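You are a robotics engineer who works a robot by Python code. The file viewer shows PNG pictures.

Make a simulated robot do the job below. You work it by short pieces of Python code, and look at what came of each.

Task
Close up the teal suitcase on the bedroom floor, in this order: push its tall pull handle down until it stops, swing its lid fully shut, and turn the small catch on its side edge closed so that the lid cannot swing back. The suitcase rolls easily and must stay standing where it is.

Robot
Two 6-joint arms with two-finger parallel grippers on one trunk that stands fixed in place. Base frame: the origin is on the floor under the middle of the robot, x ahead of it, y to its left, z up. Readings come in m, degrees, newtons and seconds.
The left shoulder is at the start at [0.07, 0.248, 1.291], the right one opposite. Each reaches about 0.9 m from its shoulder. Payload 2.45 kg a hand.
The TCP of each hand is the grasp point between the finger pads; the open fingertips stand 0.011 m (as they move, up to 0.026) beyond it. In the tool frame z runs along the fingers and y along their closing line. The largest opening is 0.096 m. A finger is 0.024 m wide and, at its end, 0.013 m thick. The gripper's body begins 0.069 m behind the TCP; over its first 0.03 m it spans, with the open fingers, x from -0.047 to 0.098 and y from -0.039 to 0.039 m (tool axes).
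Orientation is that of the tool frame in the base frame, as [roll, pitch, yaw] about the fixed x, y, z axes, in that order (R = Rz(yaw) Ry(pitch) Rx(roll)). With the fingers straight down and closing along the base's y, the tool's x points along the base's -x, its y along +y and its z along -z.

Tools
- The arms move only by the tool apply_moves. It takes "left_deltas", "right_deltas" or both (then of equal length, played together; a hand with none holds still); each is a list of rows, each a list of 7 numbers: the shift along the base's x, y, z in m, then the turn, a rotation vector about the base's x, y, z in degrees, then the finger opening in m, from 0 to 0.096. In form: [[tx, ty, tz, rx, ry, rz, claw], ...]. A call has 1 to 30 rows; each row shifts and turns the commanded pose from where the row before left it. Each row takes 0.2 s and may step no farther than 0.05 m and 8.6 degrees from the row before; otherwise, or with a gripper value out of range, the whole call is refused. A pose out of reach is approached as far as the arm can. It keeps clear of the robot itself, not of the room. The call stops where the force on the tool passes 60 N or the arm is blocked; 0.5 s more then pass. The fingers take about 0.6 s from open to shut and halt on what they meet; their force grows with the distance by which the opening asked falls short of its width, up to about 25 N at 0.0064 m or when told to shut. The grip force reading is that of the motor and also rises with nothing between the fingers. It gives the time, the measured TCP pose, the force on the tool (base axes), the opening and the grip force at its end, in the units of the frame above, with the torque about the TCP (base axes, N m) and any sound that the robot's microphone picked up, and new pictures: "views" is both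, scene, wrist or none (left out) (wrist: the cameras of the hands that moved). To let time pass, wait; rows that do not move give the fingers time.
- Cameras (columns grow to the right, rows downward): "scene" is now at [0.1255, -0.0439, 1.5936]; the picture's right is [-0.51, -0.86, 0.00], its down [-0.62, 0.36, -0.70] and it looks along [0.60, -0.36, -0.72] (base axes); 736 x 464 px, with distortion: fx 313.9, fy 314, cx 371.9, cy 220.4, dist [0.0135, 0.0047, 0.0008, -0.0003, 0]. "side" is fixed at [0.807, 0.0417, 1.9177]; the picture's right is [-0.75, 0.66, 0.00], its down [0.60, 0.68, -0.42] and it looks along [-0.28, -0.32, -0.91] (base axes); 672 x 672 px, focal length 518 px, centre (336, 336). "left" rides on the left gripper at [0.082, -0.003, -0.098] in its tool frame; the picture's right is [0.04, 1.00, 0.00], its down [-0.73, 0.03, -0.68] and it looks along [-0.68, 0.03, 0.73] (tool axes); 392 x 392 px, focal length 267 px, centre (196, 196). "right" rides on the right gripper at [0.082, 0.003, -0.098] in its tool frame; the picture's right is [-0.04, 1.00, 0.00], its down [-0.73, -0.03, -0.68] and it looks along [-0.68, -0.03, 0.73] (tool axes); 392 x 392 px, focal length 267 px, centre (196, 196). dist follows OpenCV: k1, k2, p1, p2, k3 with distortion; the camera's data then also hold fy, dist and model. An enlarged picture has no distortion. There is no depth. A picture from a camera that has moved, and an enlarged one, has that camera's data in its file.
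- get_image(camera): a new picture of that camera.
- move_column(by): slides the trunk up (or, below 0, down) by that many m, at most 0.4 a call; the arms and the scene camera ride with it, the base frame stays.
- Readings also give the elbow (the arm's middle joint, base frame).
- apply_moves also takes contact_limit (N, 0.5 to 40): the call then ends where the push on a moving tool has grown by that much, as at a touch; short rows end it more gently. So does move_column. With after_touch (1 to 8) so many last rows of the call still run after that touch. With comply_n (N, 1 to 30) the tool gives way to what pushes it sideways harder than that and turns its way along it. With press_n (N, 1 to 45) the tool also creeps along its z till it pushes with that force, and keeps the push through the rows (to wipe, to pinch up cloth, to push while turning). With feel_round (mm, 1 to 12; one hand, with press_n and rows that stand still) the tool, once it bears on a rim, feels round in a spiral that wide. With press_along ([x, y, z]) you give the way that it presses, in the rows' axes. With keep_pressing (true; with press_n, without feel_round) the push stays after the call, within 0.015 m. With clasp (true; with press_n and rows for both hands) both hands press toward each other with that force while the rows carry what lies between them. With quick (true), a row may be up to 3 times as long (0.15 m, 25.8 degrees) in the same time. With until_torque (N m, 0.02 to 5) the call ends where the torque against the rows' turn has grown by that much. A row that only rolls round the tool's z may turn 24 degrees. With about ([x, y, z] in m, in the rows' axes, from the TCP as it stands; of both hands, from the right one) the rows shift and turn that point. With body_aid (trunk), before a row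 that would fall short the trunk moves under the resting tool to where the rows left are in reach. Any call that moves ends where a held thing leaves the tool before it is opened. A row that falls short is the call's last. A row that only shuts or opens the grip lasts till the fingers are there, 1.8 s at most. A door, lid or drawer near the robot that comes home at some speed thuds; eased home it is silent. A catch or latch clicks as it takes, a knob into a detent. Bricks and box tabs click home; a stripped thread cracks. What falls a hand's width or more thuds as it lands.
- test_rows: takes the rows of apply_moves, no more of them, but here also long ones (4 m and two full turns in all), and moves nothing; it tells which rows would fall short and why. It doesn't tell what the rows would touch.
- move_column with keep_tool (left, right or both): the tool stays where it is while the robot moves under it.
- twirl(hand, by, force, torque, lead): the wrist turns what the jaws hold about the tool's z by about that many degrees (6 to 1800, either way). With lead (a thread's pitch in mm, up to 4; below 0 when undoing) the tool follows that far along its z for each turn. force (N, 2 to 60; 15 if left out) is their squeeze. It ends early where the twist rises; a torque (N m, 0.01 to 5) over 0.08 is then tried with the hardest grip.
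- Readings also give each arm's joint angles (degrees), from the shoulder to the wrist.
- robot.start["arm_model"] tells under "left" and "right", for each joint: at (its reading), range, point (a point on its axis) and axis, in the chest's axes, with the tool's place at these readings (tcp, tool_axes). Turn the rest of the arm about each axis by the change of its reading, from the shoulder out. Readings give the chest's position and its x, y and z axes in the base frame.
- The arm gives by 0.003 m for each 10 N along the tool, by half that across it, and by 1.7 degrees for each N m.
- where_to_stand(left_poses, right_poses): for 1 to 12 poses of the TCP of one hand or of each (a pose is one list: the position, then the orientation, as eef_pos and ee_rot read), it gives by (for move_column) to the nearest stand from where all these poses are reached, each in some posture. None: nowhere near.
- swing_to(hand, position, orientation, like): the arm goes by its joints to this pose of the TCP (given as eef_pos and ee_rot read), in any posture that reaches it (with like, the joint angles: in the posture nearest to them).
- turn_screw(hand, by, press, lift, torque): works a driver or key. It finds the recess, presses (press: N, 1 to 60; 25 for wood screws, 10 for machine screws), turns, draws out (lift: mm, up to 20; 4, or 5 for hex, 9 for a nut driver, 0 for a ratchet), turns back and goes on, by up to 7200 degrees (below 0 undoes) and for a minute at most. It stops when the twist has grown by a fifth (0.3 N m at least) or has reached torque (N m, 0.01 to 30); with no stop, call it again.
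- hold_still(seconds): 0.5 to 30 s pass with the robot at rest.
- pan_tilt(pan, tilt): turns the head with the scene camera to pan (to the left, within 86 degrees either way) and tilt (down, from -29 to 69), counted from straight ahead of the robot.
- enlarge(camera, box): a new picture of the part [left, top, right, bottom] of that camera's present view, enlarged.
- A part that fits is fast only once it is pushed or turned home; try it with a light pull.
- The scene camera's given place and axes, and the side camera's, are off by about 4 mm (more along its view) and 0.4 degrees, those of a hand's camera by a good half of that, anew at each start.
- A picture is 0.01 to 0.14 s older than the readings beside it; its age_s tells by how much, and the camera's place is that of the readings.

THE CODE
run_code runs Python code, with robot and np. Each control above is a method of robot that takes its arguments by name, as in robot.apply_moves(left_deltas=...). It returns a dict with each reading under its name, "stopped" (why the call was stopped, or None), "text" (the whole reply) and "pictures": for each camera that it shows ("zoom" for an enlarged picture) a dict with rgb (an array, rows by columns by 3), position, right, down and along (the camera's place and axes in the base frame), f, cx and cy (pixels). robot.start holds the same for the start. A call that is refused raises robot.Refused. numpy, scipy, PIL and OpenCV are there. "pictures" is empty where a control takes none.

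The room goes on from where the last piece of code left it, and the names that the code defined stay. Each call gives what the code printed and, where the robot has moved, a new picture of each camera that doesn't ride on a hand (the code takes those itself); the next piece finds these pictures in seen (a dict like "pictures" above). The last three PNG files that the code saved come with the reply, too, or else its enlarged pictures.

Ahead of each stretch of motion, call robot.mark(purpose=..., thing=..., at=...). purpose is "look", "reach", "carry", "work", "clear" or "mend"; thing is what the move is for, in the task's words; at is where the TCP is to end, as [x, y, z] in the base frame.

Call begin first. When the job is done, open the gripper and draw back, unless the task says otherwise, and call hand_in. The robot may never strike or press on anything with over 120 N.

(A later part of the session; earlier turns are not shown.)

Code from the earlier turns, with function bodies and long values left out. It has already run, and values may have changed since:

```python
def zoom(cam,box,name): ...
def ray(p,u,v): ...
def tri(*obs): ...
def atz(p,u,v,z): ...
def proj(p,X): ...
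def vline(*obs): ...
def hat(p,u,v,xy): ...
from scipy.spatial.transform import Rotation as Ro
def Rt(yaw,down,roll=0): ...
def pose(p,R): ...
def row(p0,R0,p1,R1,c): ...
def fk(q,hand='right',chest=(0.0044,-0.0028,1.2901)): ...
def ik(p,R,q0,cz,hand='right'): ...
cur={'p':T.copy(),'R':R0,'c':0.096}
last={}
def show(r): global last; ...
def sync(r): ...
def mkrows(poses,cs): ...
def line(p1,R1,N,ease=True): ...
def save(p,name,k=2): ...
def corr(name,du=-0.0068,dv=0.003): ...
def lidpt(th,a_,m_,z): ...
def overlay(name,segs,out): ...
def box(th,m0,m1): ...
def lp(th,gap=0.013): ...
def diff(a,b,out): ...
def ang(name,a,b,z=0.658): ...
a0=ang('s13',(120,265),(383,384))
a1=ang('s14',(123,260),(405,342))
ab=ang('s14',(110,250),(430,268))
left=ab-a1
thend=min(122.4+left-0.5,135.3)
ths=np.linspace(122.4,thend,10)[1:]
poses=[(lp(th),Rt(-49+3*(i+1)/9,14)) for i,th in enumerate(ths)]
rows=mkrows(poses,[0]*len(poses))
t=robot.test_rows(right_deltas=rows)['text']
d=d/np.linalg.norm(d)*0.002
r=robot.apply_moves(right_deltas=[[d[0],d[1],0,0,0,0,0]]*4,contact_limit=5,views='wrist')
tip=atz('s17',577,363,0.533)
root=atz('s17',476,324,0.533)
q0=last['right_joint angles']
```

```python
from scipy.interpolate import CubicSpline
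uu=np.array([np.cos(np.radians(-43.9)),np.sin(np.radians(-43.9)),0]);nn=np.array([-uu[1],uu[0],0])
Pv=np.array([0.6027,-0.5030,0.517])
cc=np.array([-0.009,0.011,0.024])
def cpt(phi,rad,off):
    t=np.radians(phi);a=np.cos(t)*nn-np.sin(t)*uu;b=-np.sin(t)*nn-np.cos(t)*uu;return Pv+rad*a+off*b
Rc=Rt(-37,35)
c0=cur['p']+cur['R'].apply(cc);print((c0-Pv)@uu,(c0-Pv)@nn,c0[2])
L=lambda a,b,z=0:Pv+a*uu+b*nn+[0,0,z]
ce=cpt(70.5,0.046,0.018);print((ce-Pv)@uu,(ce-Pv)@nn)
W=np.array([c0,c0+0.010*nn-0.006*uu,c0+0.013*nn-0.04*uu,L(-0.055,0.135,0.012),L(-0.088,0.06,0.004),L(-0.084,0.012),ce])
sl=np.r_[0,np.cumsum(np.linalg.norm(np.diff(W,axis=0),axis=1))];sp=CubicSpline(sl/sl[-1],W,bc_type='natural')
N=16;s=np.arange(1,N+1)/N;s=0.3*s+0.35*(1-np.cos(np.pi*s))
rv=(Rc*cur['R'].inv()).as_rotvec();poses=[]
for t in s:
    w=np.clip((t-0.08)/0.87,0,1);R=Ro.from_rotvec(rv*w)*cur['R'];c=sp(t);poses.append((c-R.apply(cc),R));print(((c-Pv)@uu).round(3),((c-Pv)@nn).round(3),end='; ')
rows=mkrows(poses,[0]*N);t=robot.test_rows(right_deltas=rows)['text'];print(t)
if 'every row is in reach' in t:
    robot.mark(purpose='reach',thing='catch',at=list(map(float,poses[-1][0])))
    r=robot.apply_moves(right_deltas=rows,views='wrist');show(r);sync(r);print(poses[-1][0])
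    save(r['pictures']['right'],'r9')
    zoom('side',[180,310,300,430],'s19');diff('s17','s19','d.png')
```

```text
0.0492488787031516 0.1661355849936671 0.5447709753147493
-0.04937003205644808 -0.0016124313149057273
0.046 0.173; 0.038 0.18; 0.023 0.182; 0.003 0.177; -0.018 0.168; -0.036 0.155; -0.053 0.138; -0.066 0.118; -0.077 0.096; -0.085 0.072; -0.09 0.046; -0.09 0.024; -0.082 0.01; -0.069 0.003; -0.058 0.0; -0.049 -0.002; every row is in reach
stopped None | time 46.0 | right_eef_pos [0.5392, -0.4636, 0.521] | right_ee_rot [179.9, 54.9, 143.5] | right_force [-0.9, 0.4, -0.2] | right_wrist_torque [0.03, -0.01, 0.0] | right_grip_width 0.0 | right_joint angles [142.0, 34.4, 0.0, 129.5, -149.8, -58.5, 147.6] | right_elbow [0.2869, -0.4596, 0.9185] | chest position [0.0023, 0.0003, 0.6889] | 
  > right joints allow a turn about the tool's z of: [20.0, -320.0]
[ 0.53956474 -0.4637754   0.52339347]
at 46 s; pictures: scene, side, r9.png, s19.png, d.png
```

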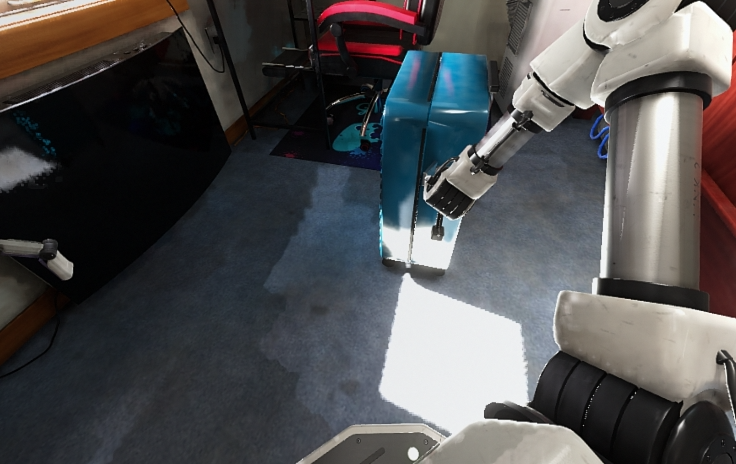

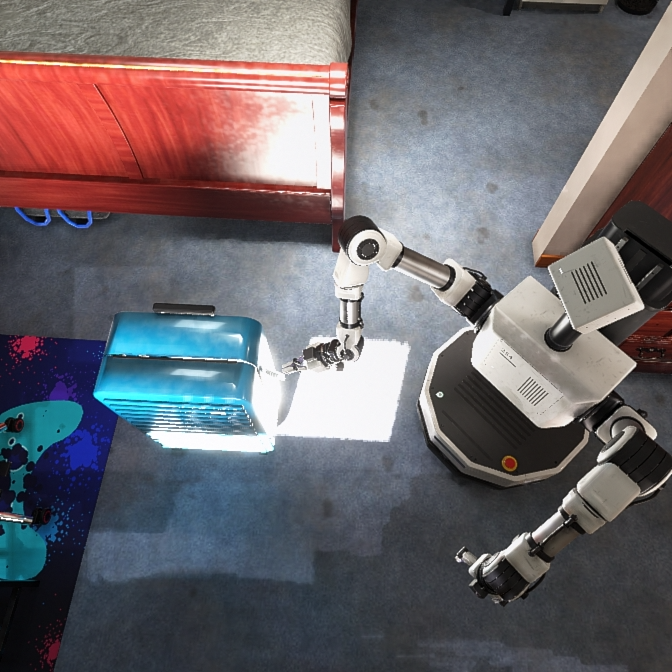

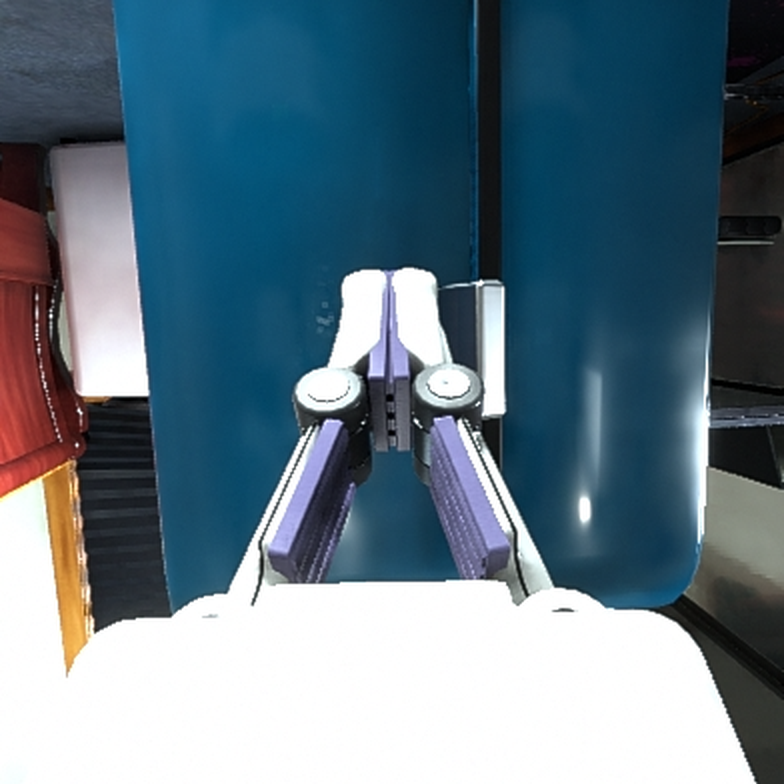

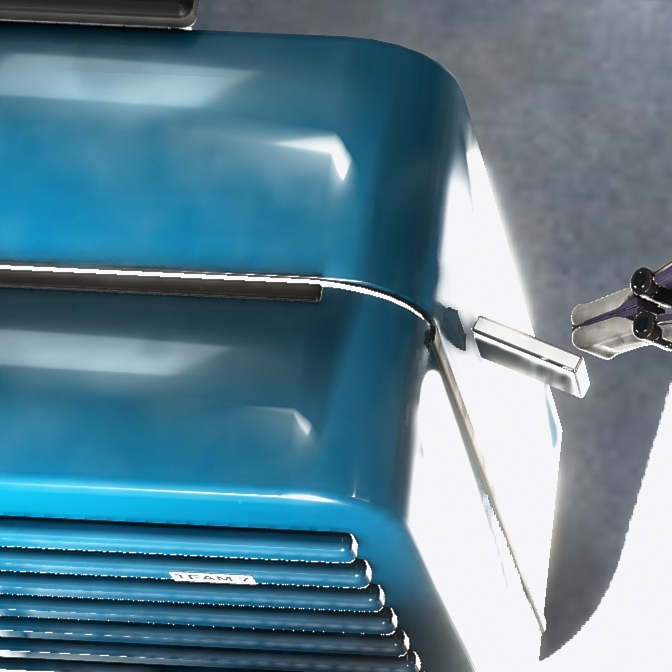

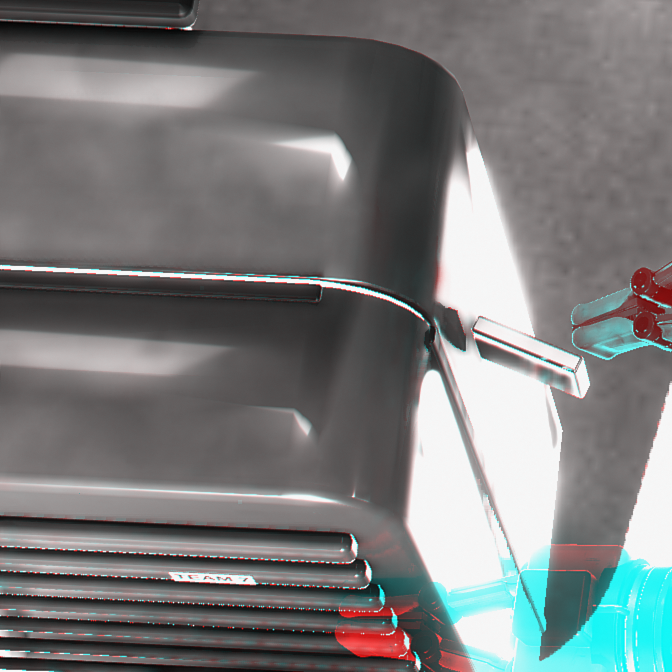

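```python
print('tip top',tri(('s19',577,363),('r9',494/2,416/2)),'tip bot',tri(('s19',586,390),('r9',493/2,281/2)))
c=cur['p']+cur['R'].apply(cc);print('corner',c,proj('s19',c),proj('r9',c)*2)
print(proj('s19',cur['p']+cur['R'].apply([-0.012,0,0.026])),proj('r9',cur['p']+cur['R'].apply([0.012,0,0.026]))*2)
print('contact',proj('s19',cpt(70.5,0.046,0.004)))
zoom('side',[250,345,310,405],'s20')
```

```text
tip top (array([ 0.5765, -0.4526,  0.5375]), [0.0024, 0.0024]) tip bot (array([ 0.576 , -0.4519,  0.4997]), [0.0028, 0.0028])
corner [ 0.56569951 -0.46947249  0.51457428] [576.44569128 338.31754695] [429.59410349 333.83830788]
[568.93430113 318.17203955] [387.14441949 264.99317925]
contact [563.58234152 359.83540118]
at 46 s; pictures: s20.png
```

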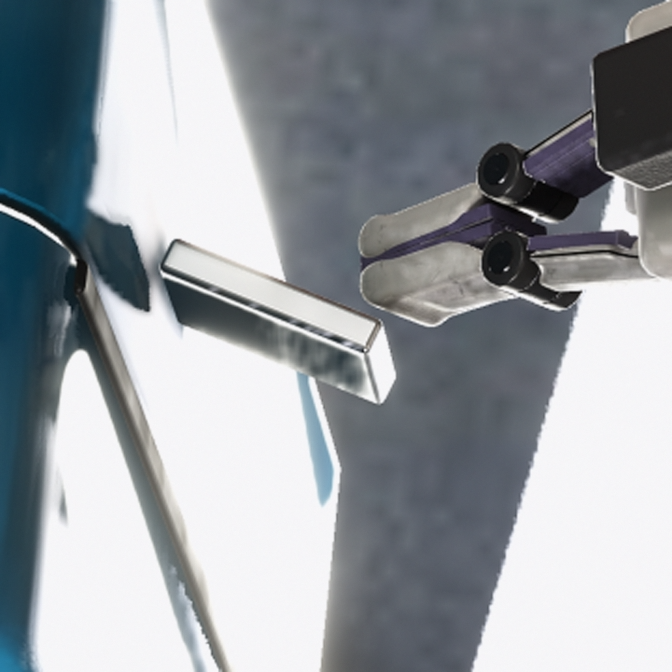

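```python
def cpose(phi,rad=0.045,off=0.004):
    R=Rt(-37-8*min(1,(70.5-phi)/60),35);return (cpt(phi,rad,off)-R.apply(cc),R)
poses=[cpose(70.5,0.045,0.011)]+[cpose(p) for p in (70.5,62,54,46,38,30)]
rows=mkrows(poses,[0]*len(poses))
robot.mark(purpose='work',thing='catch',at=list(map(float,cpose(0)[0])))
r=robot.apply_moves(right_deltas=rows,contact_limit=6,views='wrist');show(r);sync(r);print(poses[-1][0])
save(r['pictures']['right'],'r10')
zoom('side',[180,310,300,430],'s21');diff('s19','s21','d.png')
```

```text
stopped None | time 48.4 | right_eef_pos [0.5848, -0.4483, 0.5241] | right_ee_rot [180.0, 55.0, 137.2] | right_force [-1.4, 0.7, -0.2] | right_wrist_torque [0.02, 0.02, 0.0] | right_grip_width 0.0 | right_joint angles [137.2, 20.4, 0.0, 120.4, -137.9, -51.5, 154.3] | right_elbow [0.3303, -0.3779, 0.9279] | chest position [0.0024, 0.0004, 0.6889] | 
  > right joints allow a turn about the tool's z of: [10.0, -320.0]
[ 0.58388025 -0.44974243  0.52339347]
at 49 s; pictures: scene, side, r10.png, s21.png, d.png
```

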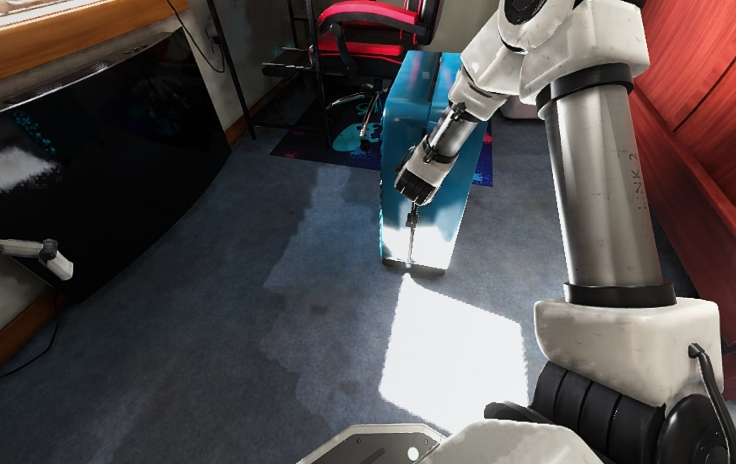

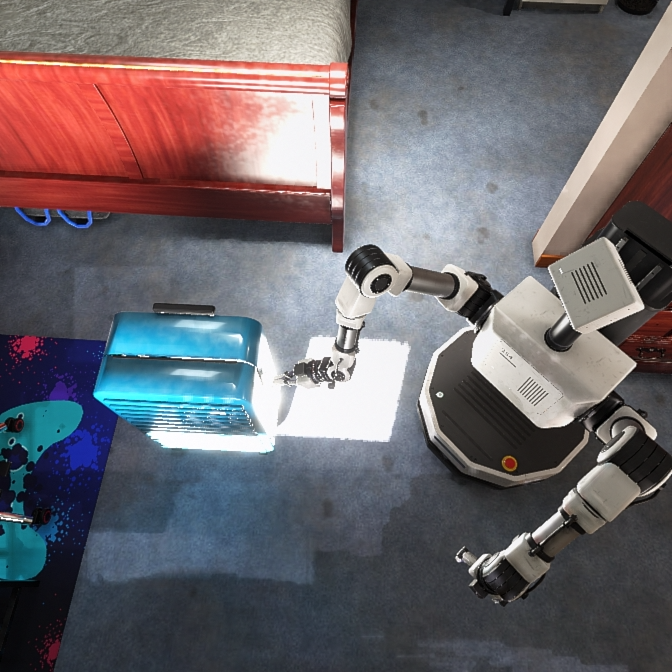

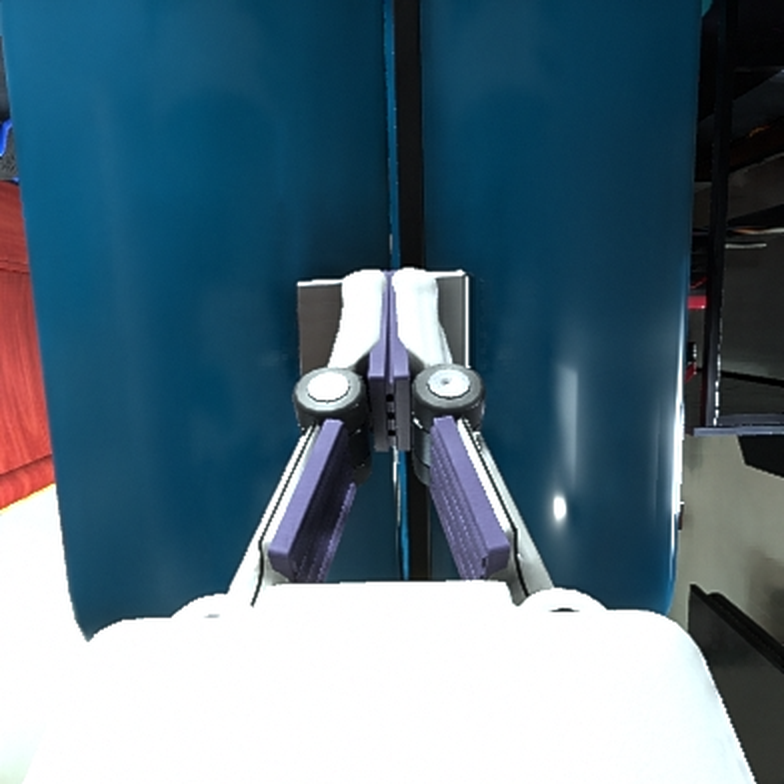

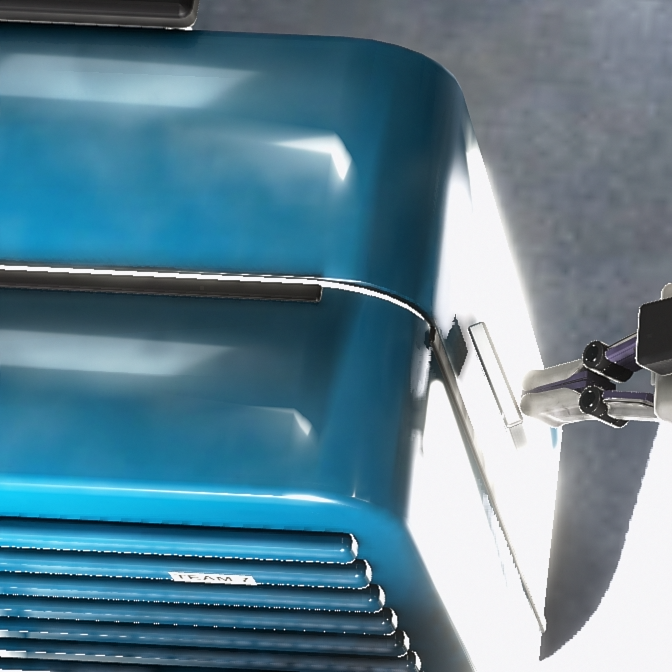

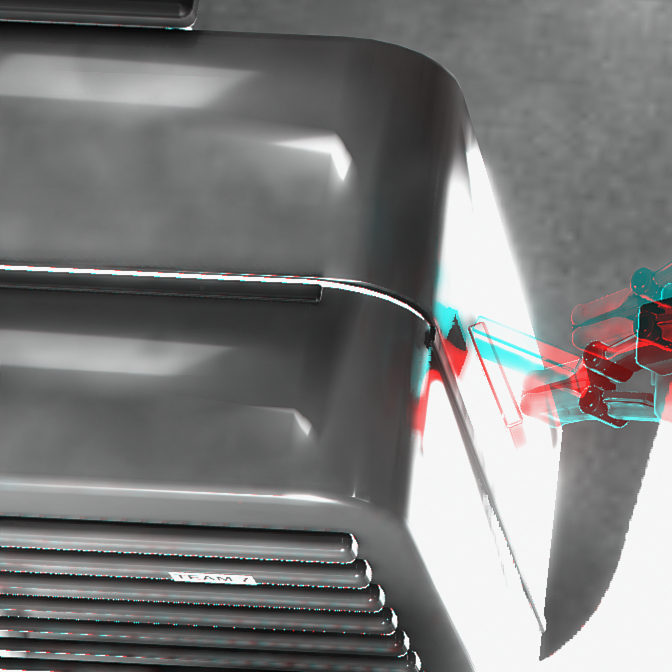

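```python
def cang(name,a,b): return ang(name,a,b,0.533)-46.1
print('catch angle',cang('s21',(476,324),(516,425)))
poses=[cpose(p) for p in (22,15,9,4,0,-2)]
rows=mkrows(poses,[0]*len(poses))
r=robot.apply_moves(right_deltas=rows,contact_limit=6,views='wrist');show(r);sync(r);print(poses[-1][0])
save(r['pictures']['right'],'r11')
zoom('side',[180,310,300,430],'s22');diff('s21','s22','d.png')
```

```text
catch angle 25.953182323369624
stopped stopped in row 6 (right hand): the force on the tool changed by as much as was asked; the commanded pose now lies on the row's line, as far along as the tool got | time 50.4 | right_eef_pos [0.6035, -0.4566, 0.5232] | right_ee_rot [-179.8, 54.9, 135.2] | right_force [-0.1, 0.9, 0.4] | right_wrist_torque [0.01, -0.02, 0.04] | right_grip_width 0.0 | right_joint angles [135.5, 19.1, 0.0, 115.4, -133.5, -48.9, 152.1] | right_elbow [0.3408, -0.3716, 0.9225] | chest position [0.0025, 0.0005, 0.6889] | 
  > right joints allow a turn about the tool's z of: [20.0, -320.0]
  > stopped in row 6 (right hand): the force on the tool changed by as much as was asked; the commanded pose now lies on the row's line, as far along as the tool got
[ 0.60690217 -0.4590379   0.52339347]
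at 50 s; pictures: scene, side, r11.png, s22.png, d.png
```

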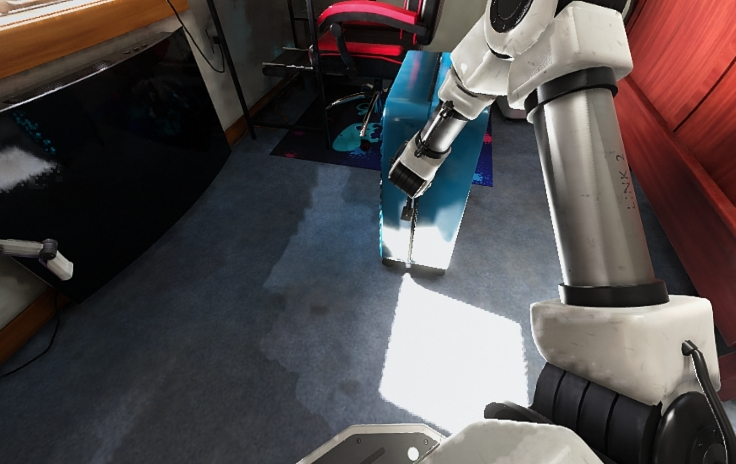

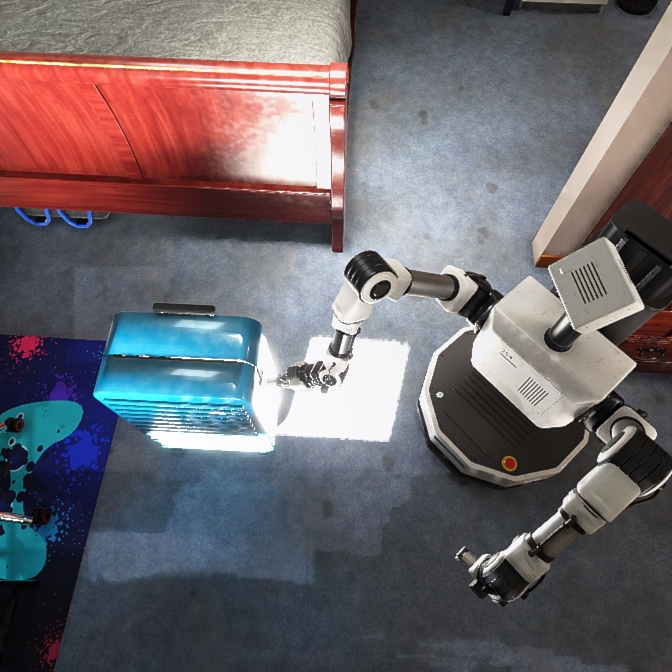

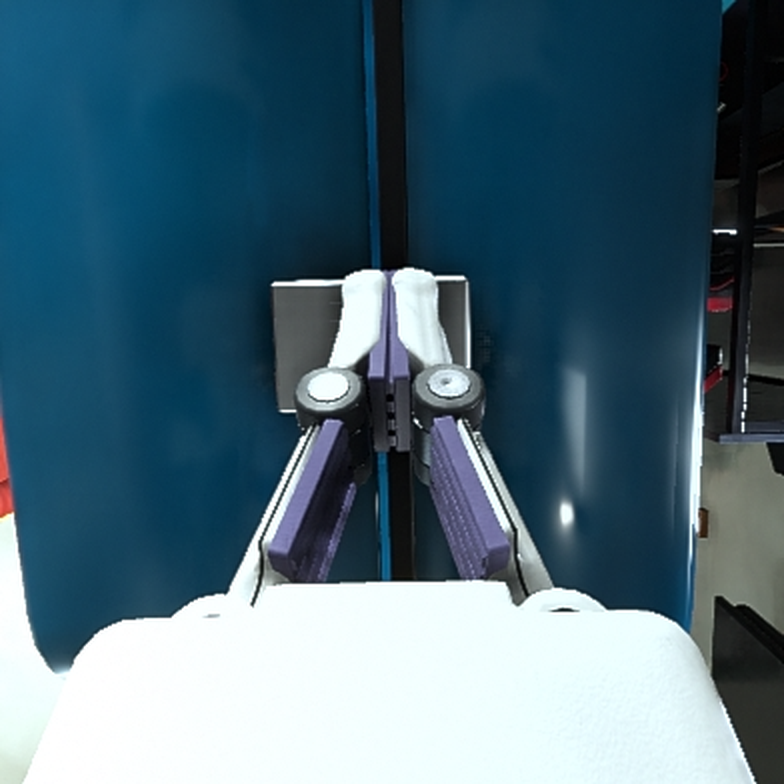

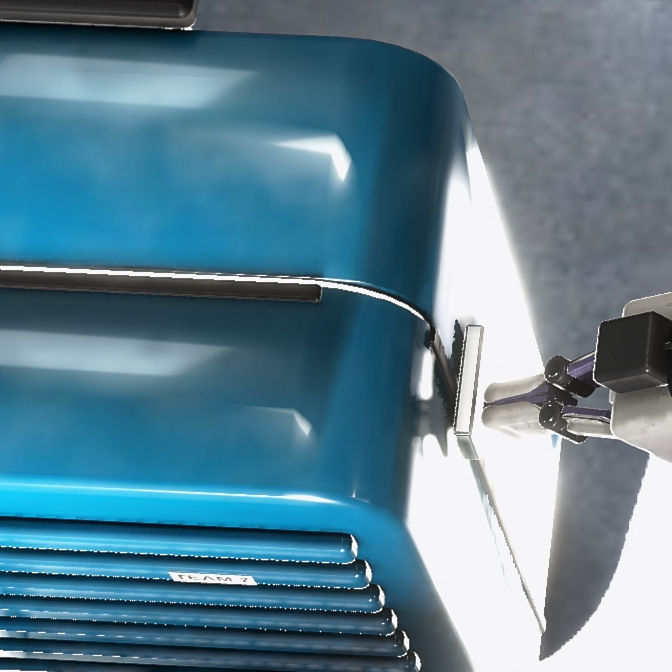

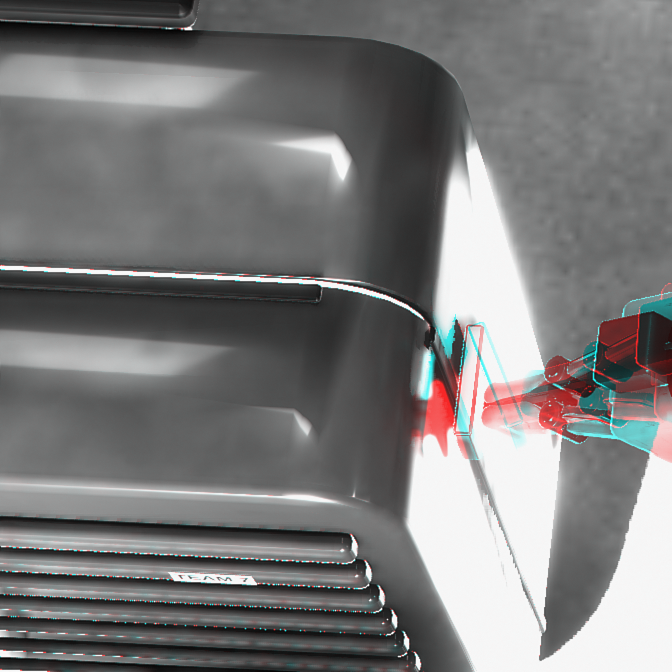

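```python
print(r['text'])
print('catch angle',cang('s22',(475,325),(463,433)))
zoom('side',[240,350,300,410],'s23')
```

```text
time: 50.4
left_eef_pos: [0.5629, 0.2481, 0.6435]
left_ee_rot: [179.9, -0.2, 180.0]
left_force: [0.2, 0.3, 0.0]
left_wrist_torque: [0.01, 0.01, -0.03]
left_grip_width: 0.0961
left_grip_force: 0.1
left_joint angles: [150.1, -0.1, 0.0, 94.0, 0.0, -55.9, 0.0]
left_elbow: [0.2818, 0.2489, 1.0011]
right_eef_pos: [0.6035, -0.4566, 0.5232]
right_ee_rot: [-179.8, 54.9, 135.2]
right_force: [-0.1, 0.9, 0.4]
right_wrist_torque: [0.01, -0.02, 0.04]
right_grip_width: 0.0
right_grip_force: 20.0
right_joint angles: [135.5, 19.1, 0.0, 115.4, -133.5, -48.9, 152.1]
right_elbow: [0.3408, -0.3716, 0.9225]
right joints allow a turn about the tool's z of: [20.0, -320.0]
trunk travel left (down, up): [-0.174, 0.666]
chest position: [0.0025, 0.0005, 0.6889]
chest axes: [[1.0, 0.0001, -0.0039], [-0.0001, 1.0, 0.0006], [0.0039, -0.0006, 1.0]]
head pan, tilt: [-30.7, 45.6]
stopped in row 6 (right hand): the force on the tool changed by as much as was asked; the commanded pose now lies on the row's line, as far along as the tool got
catch angle 0.28703599178069084
at 50 s; pictures: s23.png
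```

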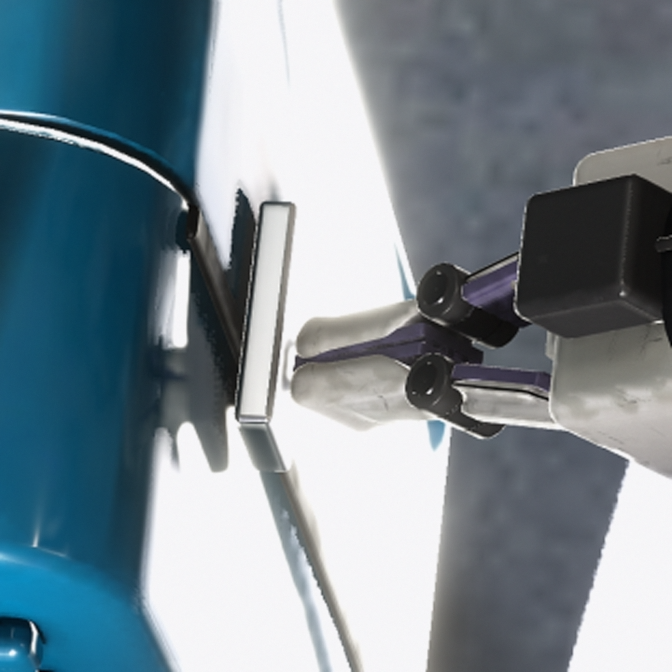

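```python
pe=cur['p']-0.115*uu+[0,0,0.09]
rows=mkrows(line(pe,Rt(-45,42),7),[0,0,0.025,0.05,0.075,0.096,0.096]);t=robot.test_rows(right_deltas=rows)['text'];print(t)
if 'every row is in reach' in t:
    robot.mark(purpose='clear',thing='catch',at=list(map(float,pe)))
    r=robot.apply_moves(right_deltas=rows,views='wrist');show(r);sync(r)
    save(r['pictures']['right'],'r12')
    zoom('side',[180,310,300,430],'s24');zoom('side',[60,200,320,500],'s25');diff('s1','s25','d.png')
```

```text
every row is in reach
stopped None | time 52.3 | right_eef_pos [0.5201, -0.3787, 0.6124] | right_ee_rot [-179.7, 48.3, 135.6] | right_force [0.2, 0.3, 0.5] | right_wrist_torque [-0.01, 0.0, -0.01] | right_grip_width 0.096 | right_joint angles [156.3, 6.3, 0.0, 131.3, -113.7, -38.1, 145.6] | right_elbow [0.2484, -0.2901, 1.0197] | chest position [0.0023, 0.0007, 0.6889] | 
  > right joints allow a turn about the tool's z of: [20.0, -310.0]
at 52 s; pictures: scene, side, s24.png, s25.png, d.png
```

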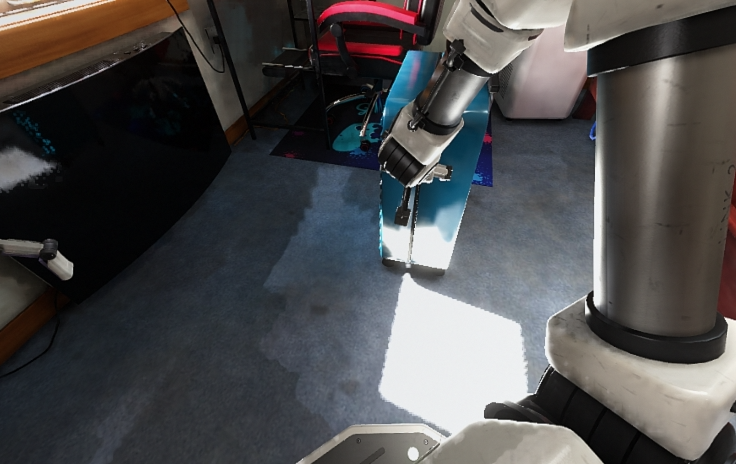

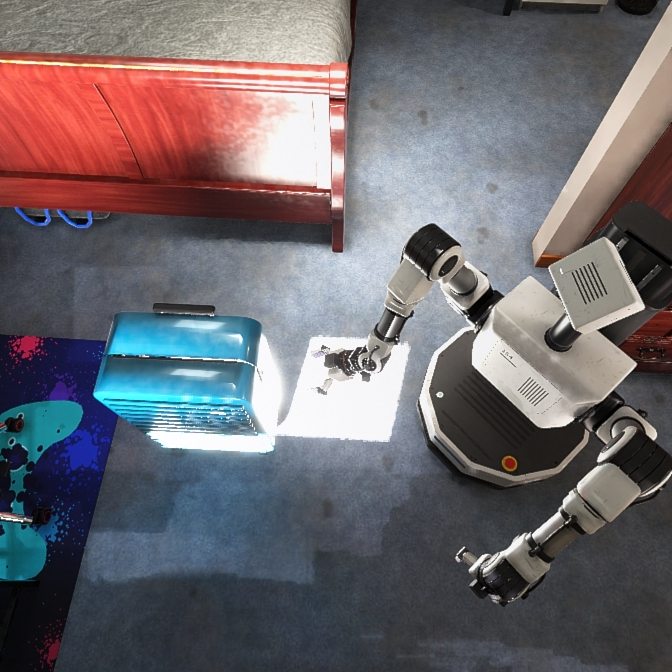

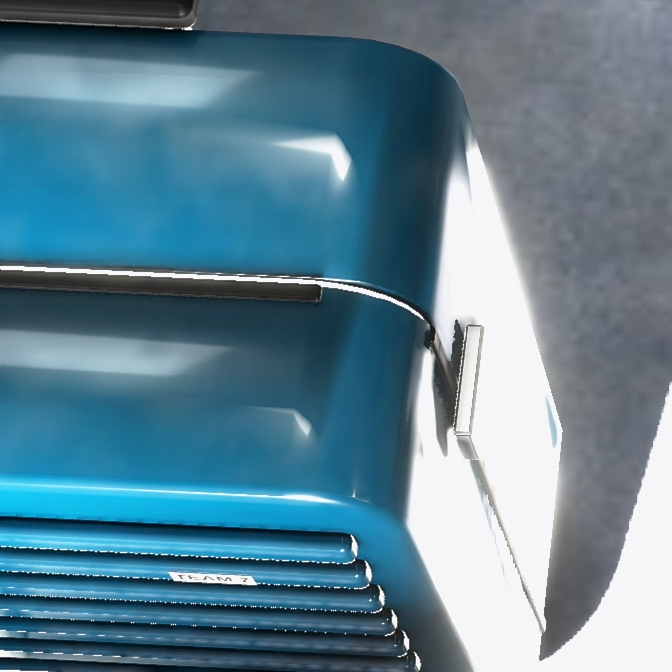

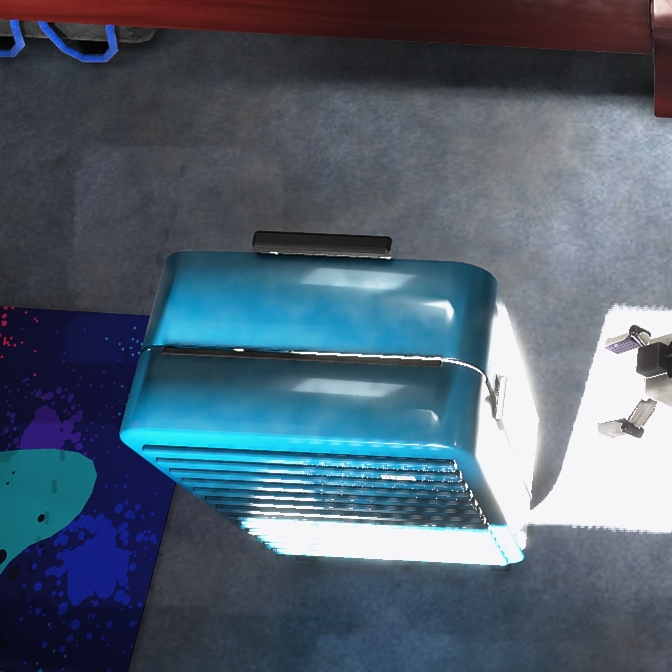

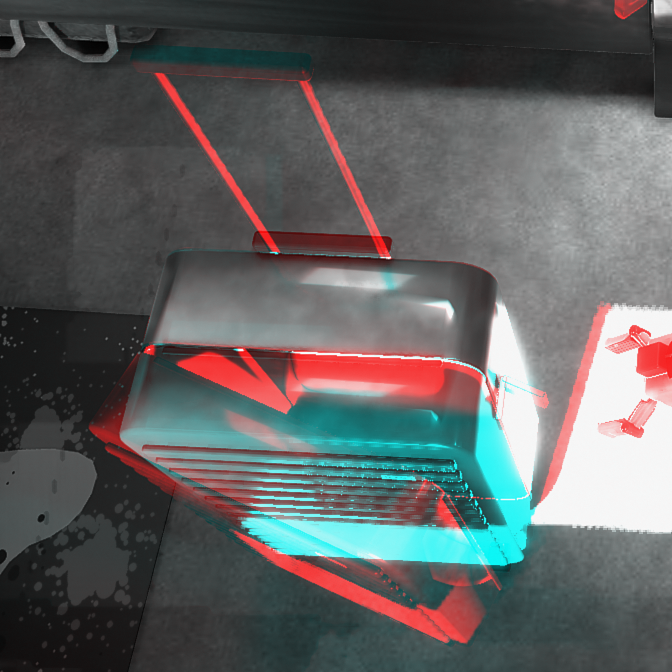

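Request:
hand_in()

```text
Handed in.
```

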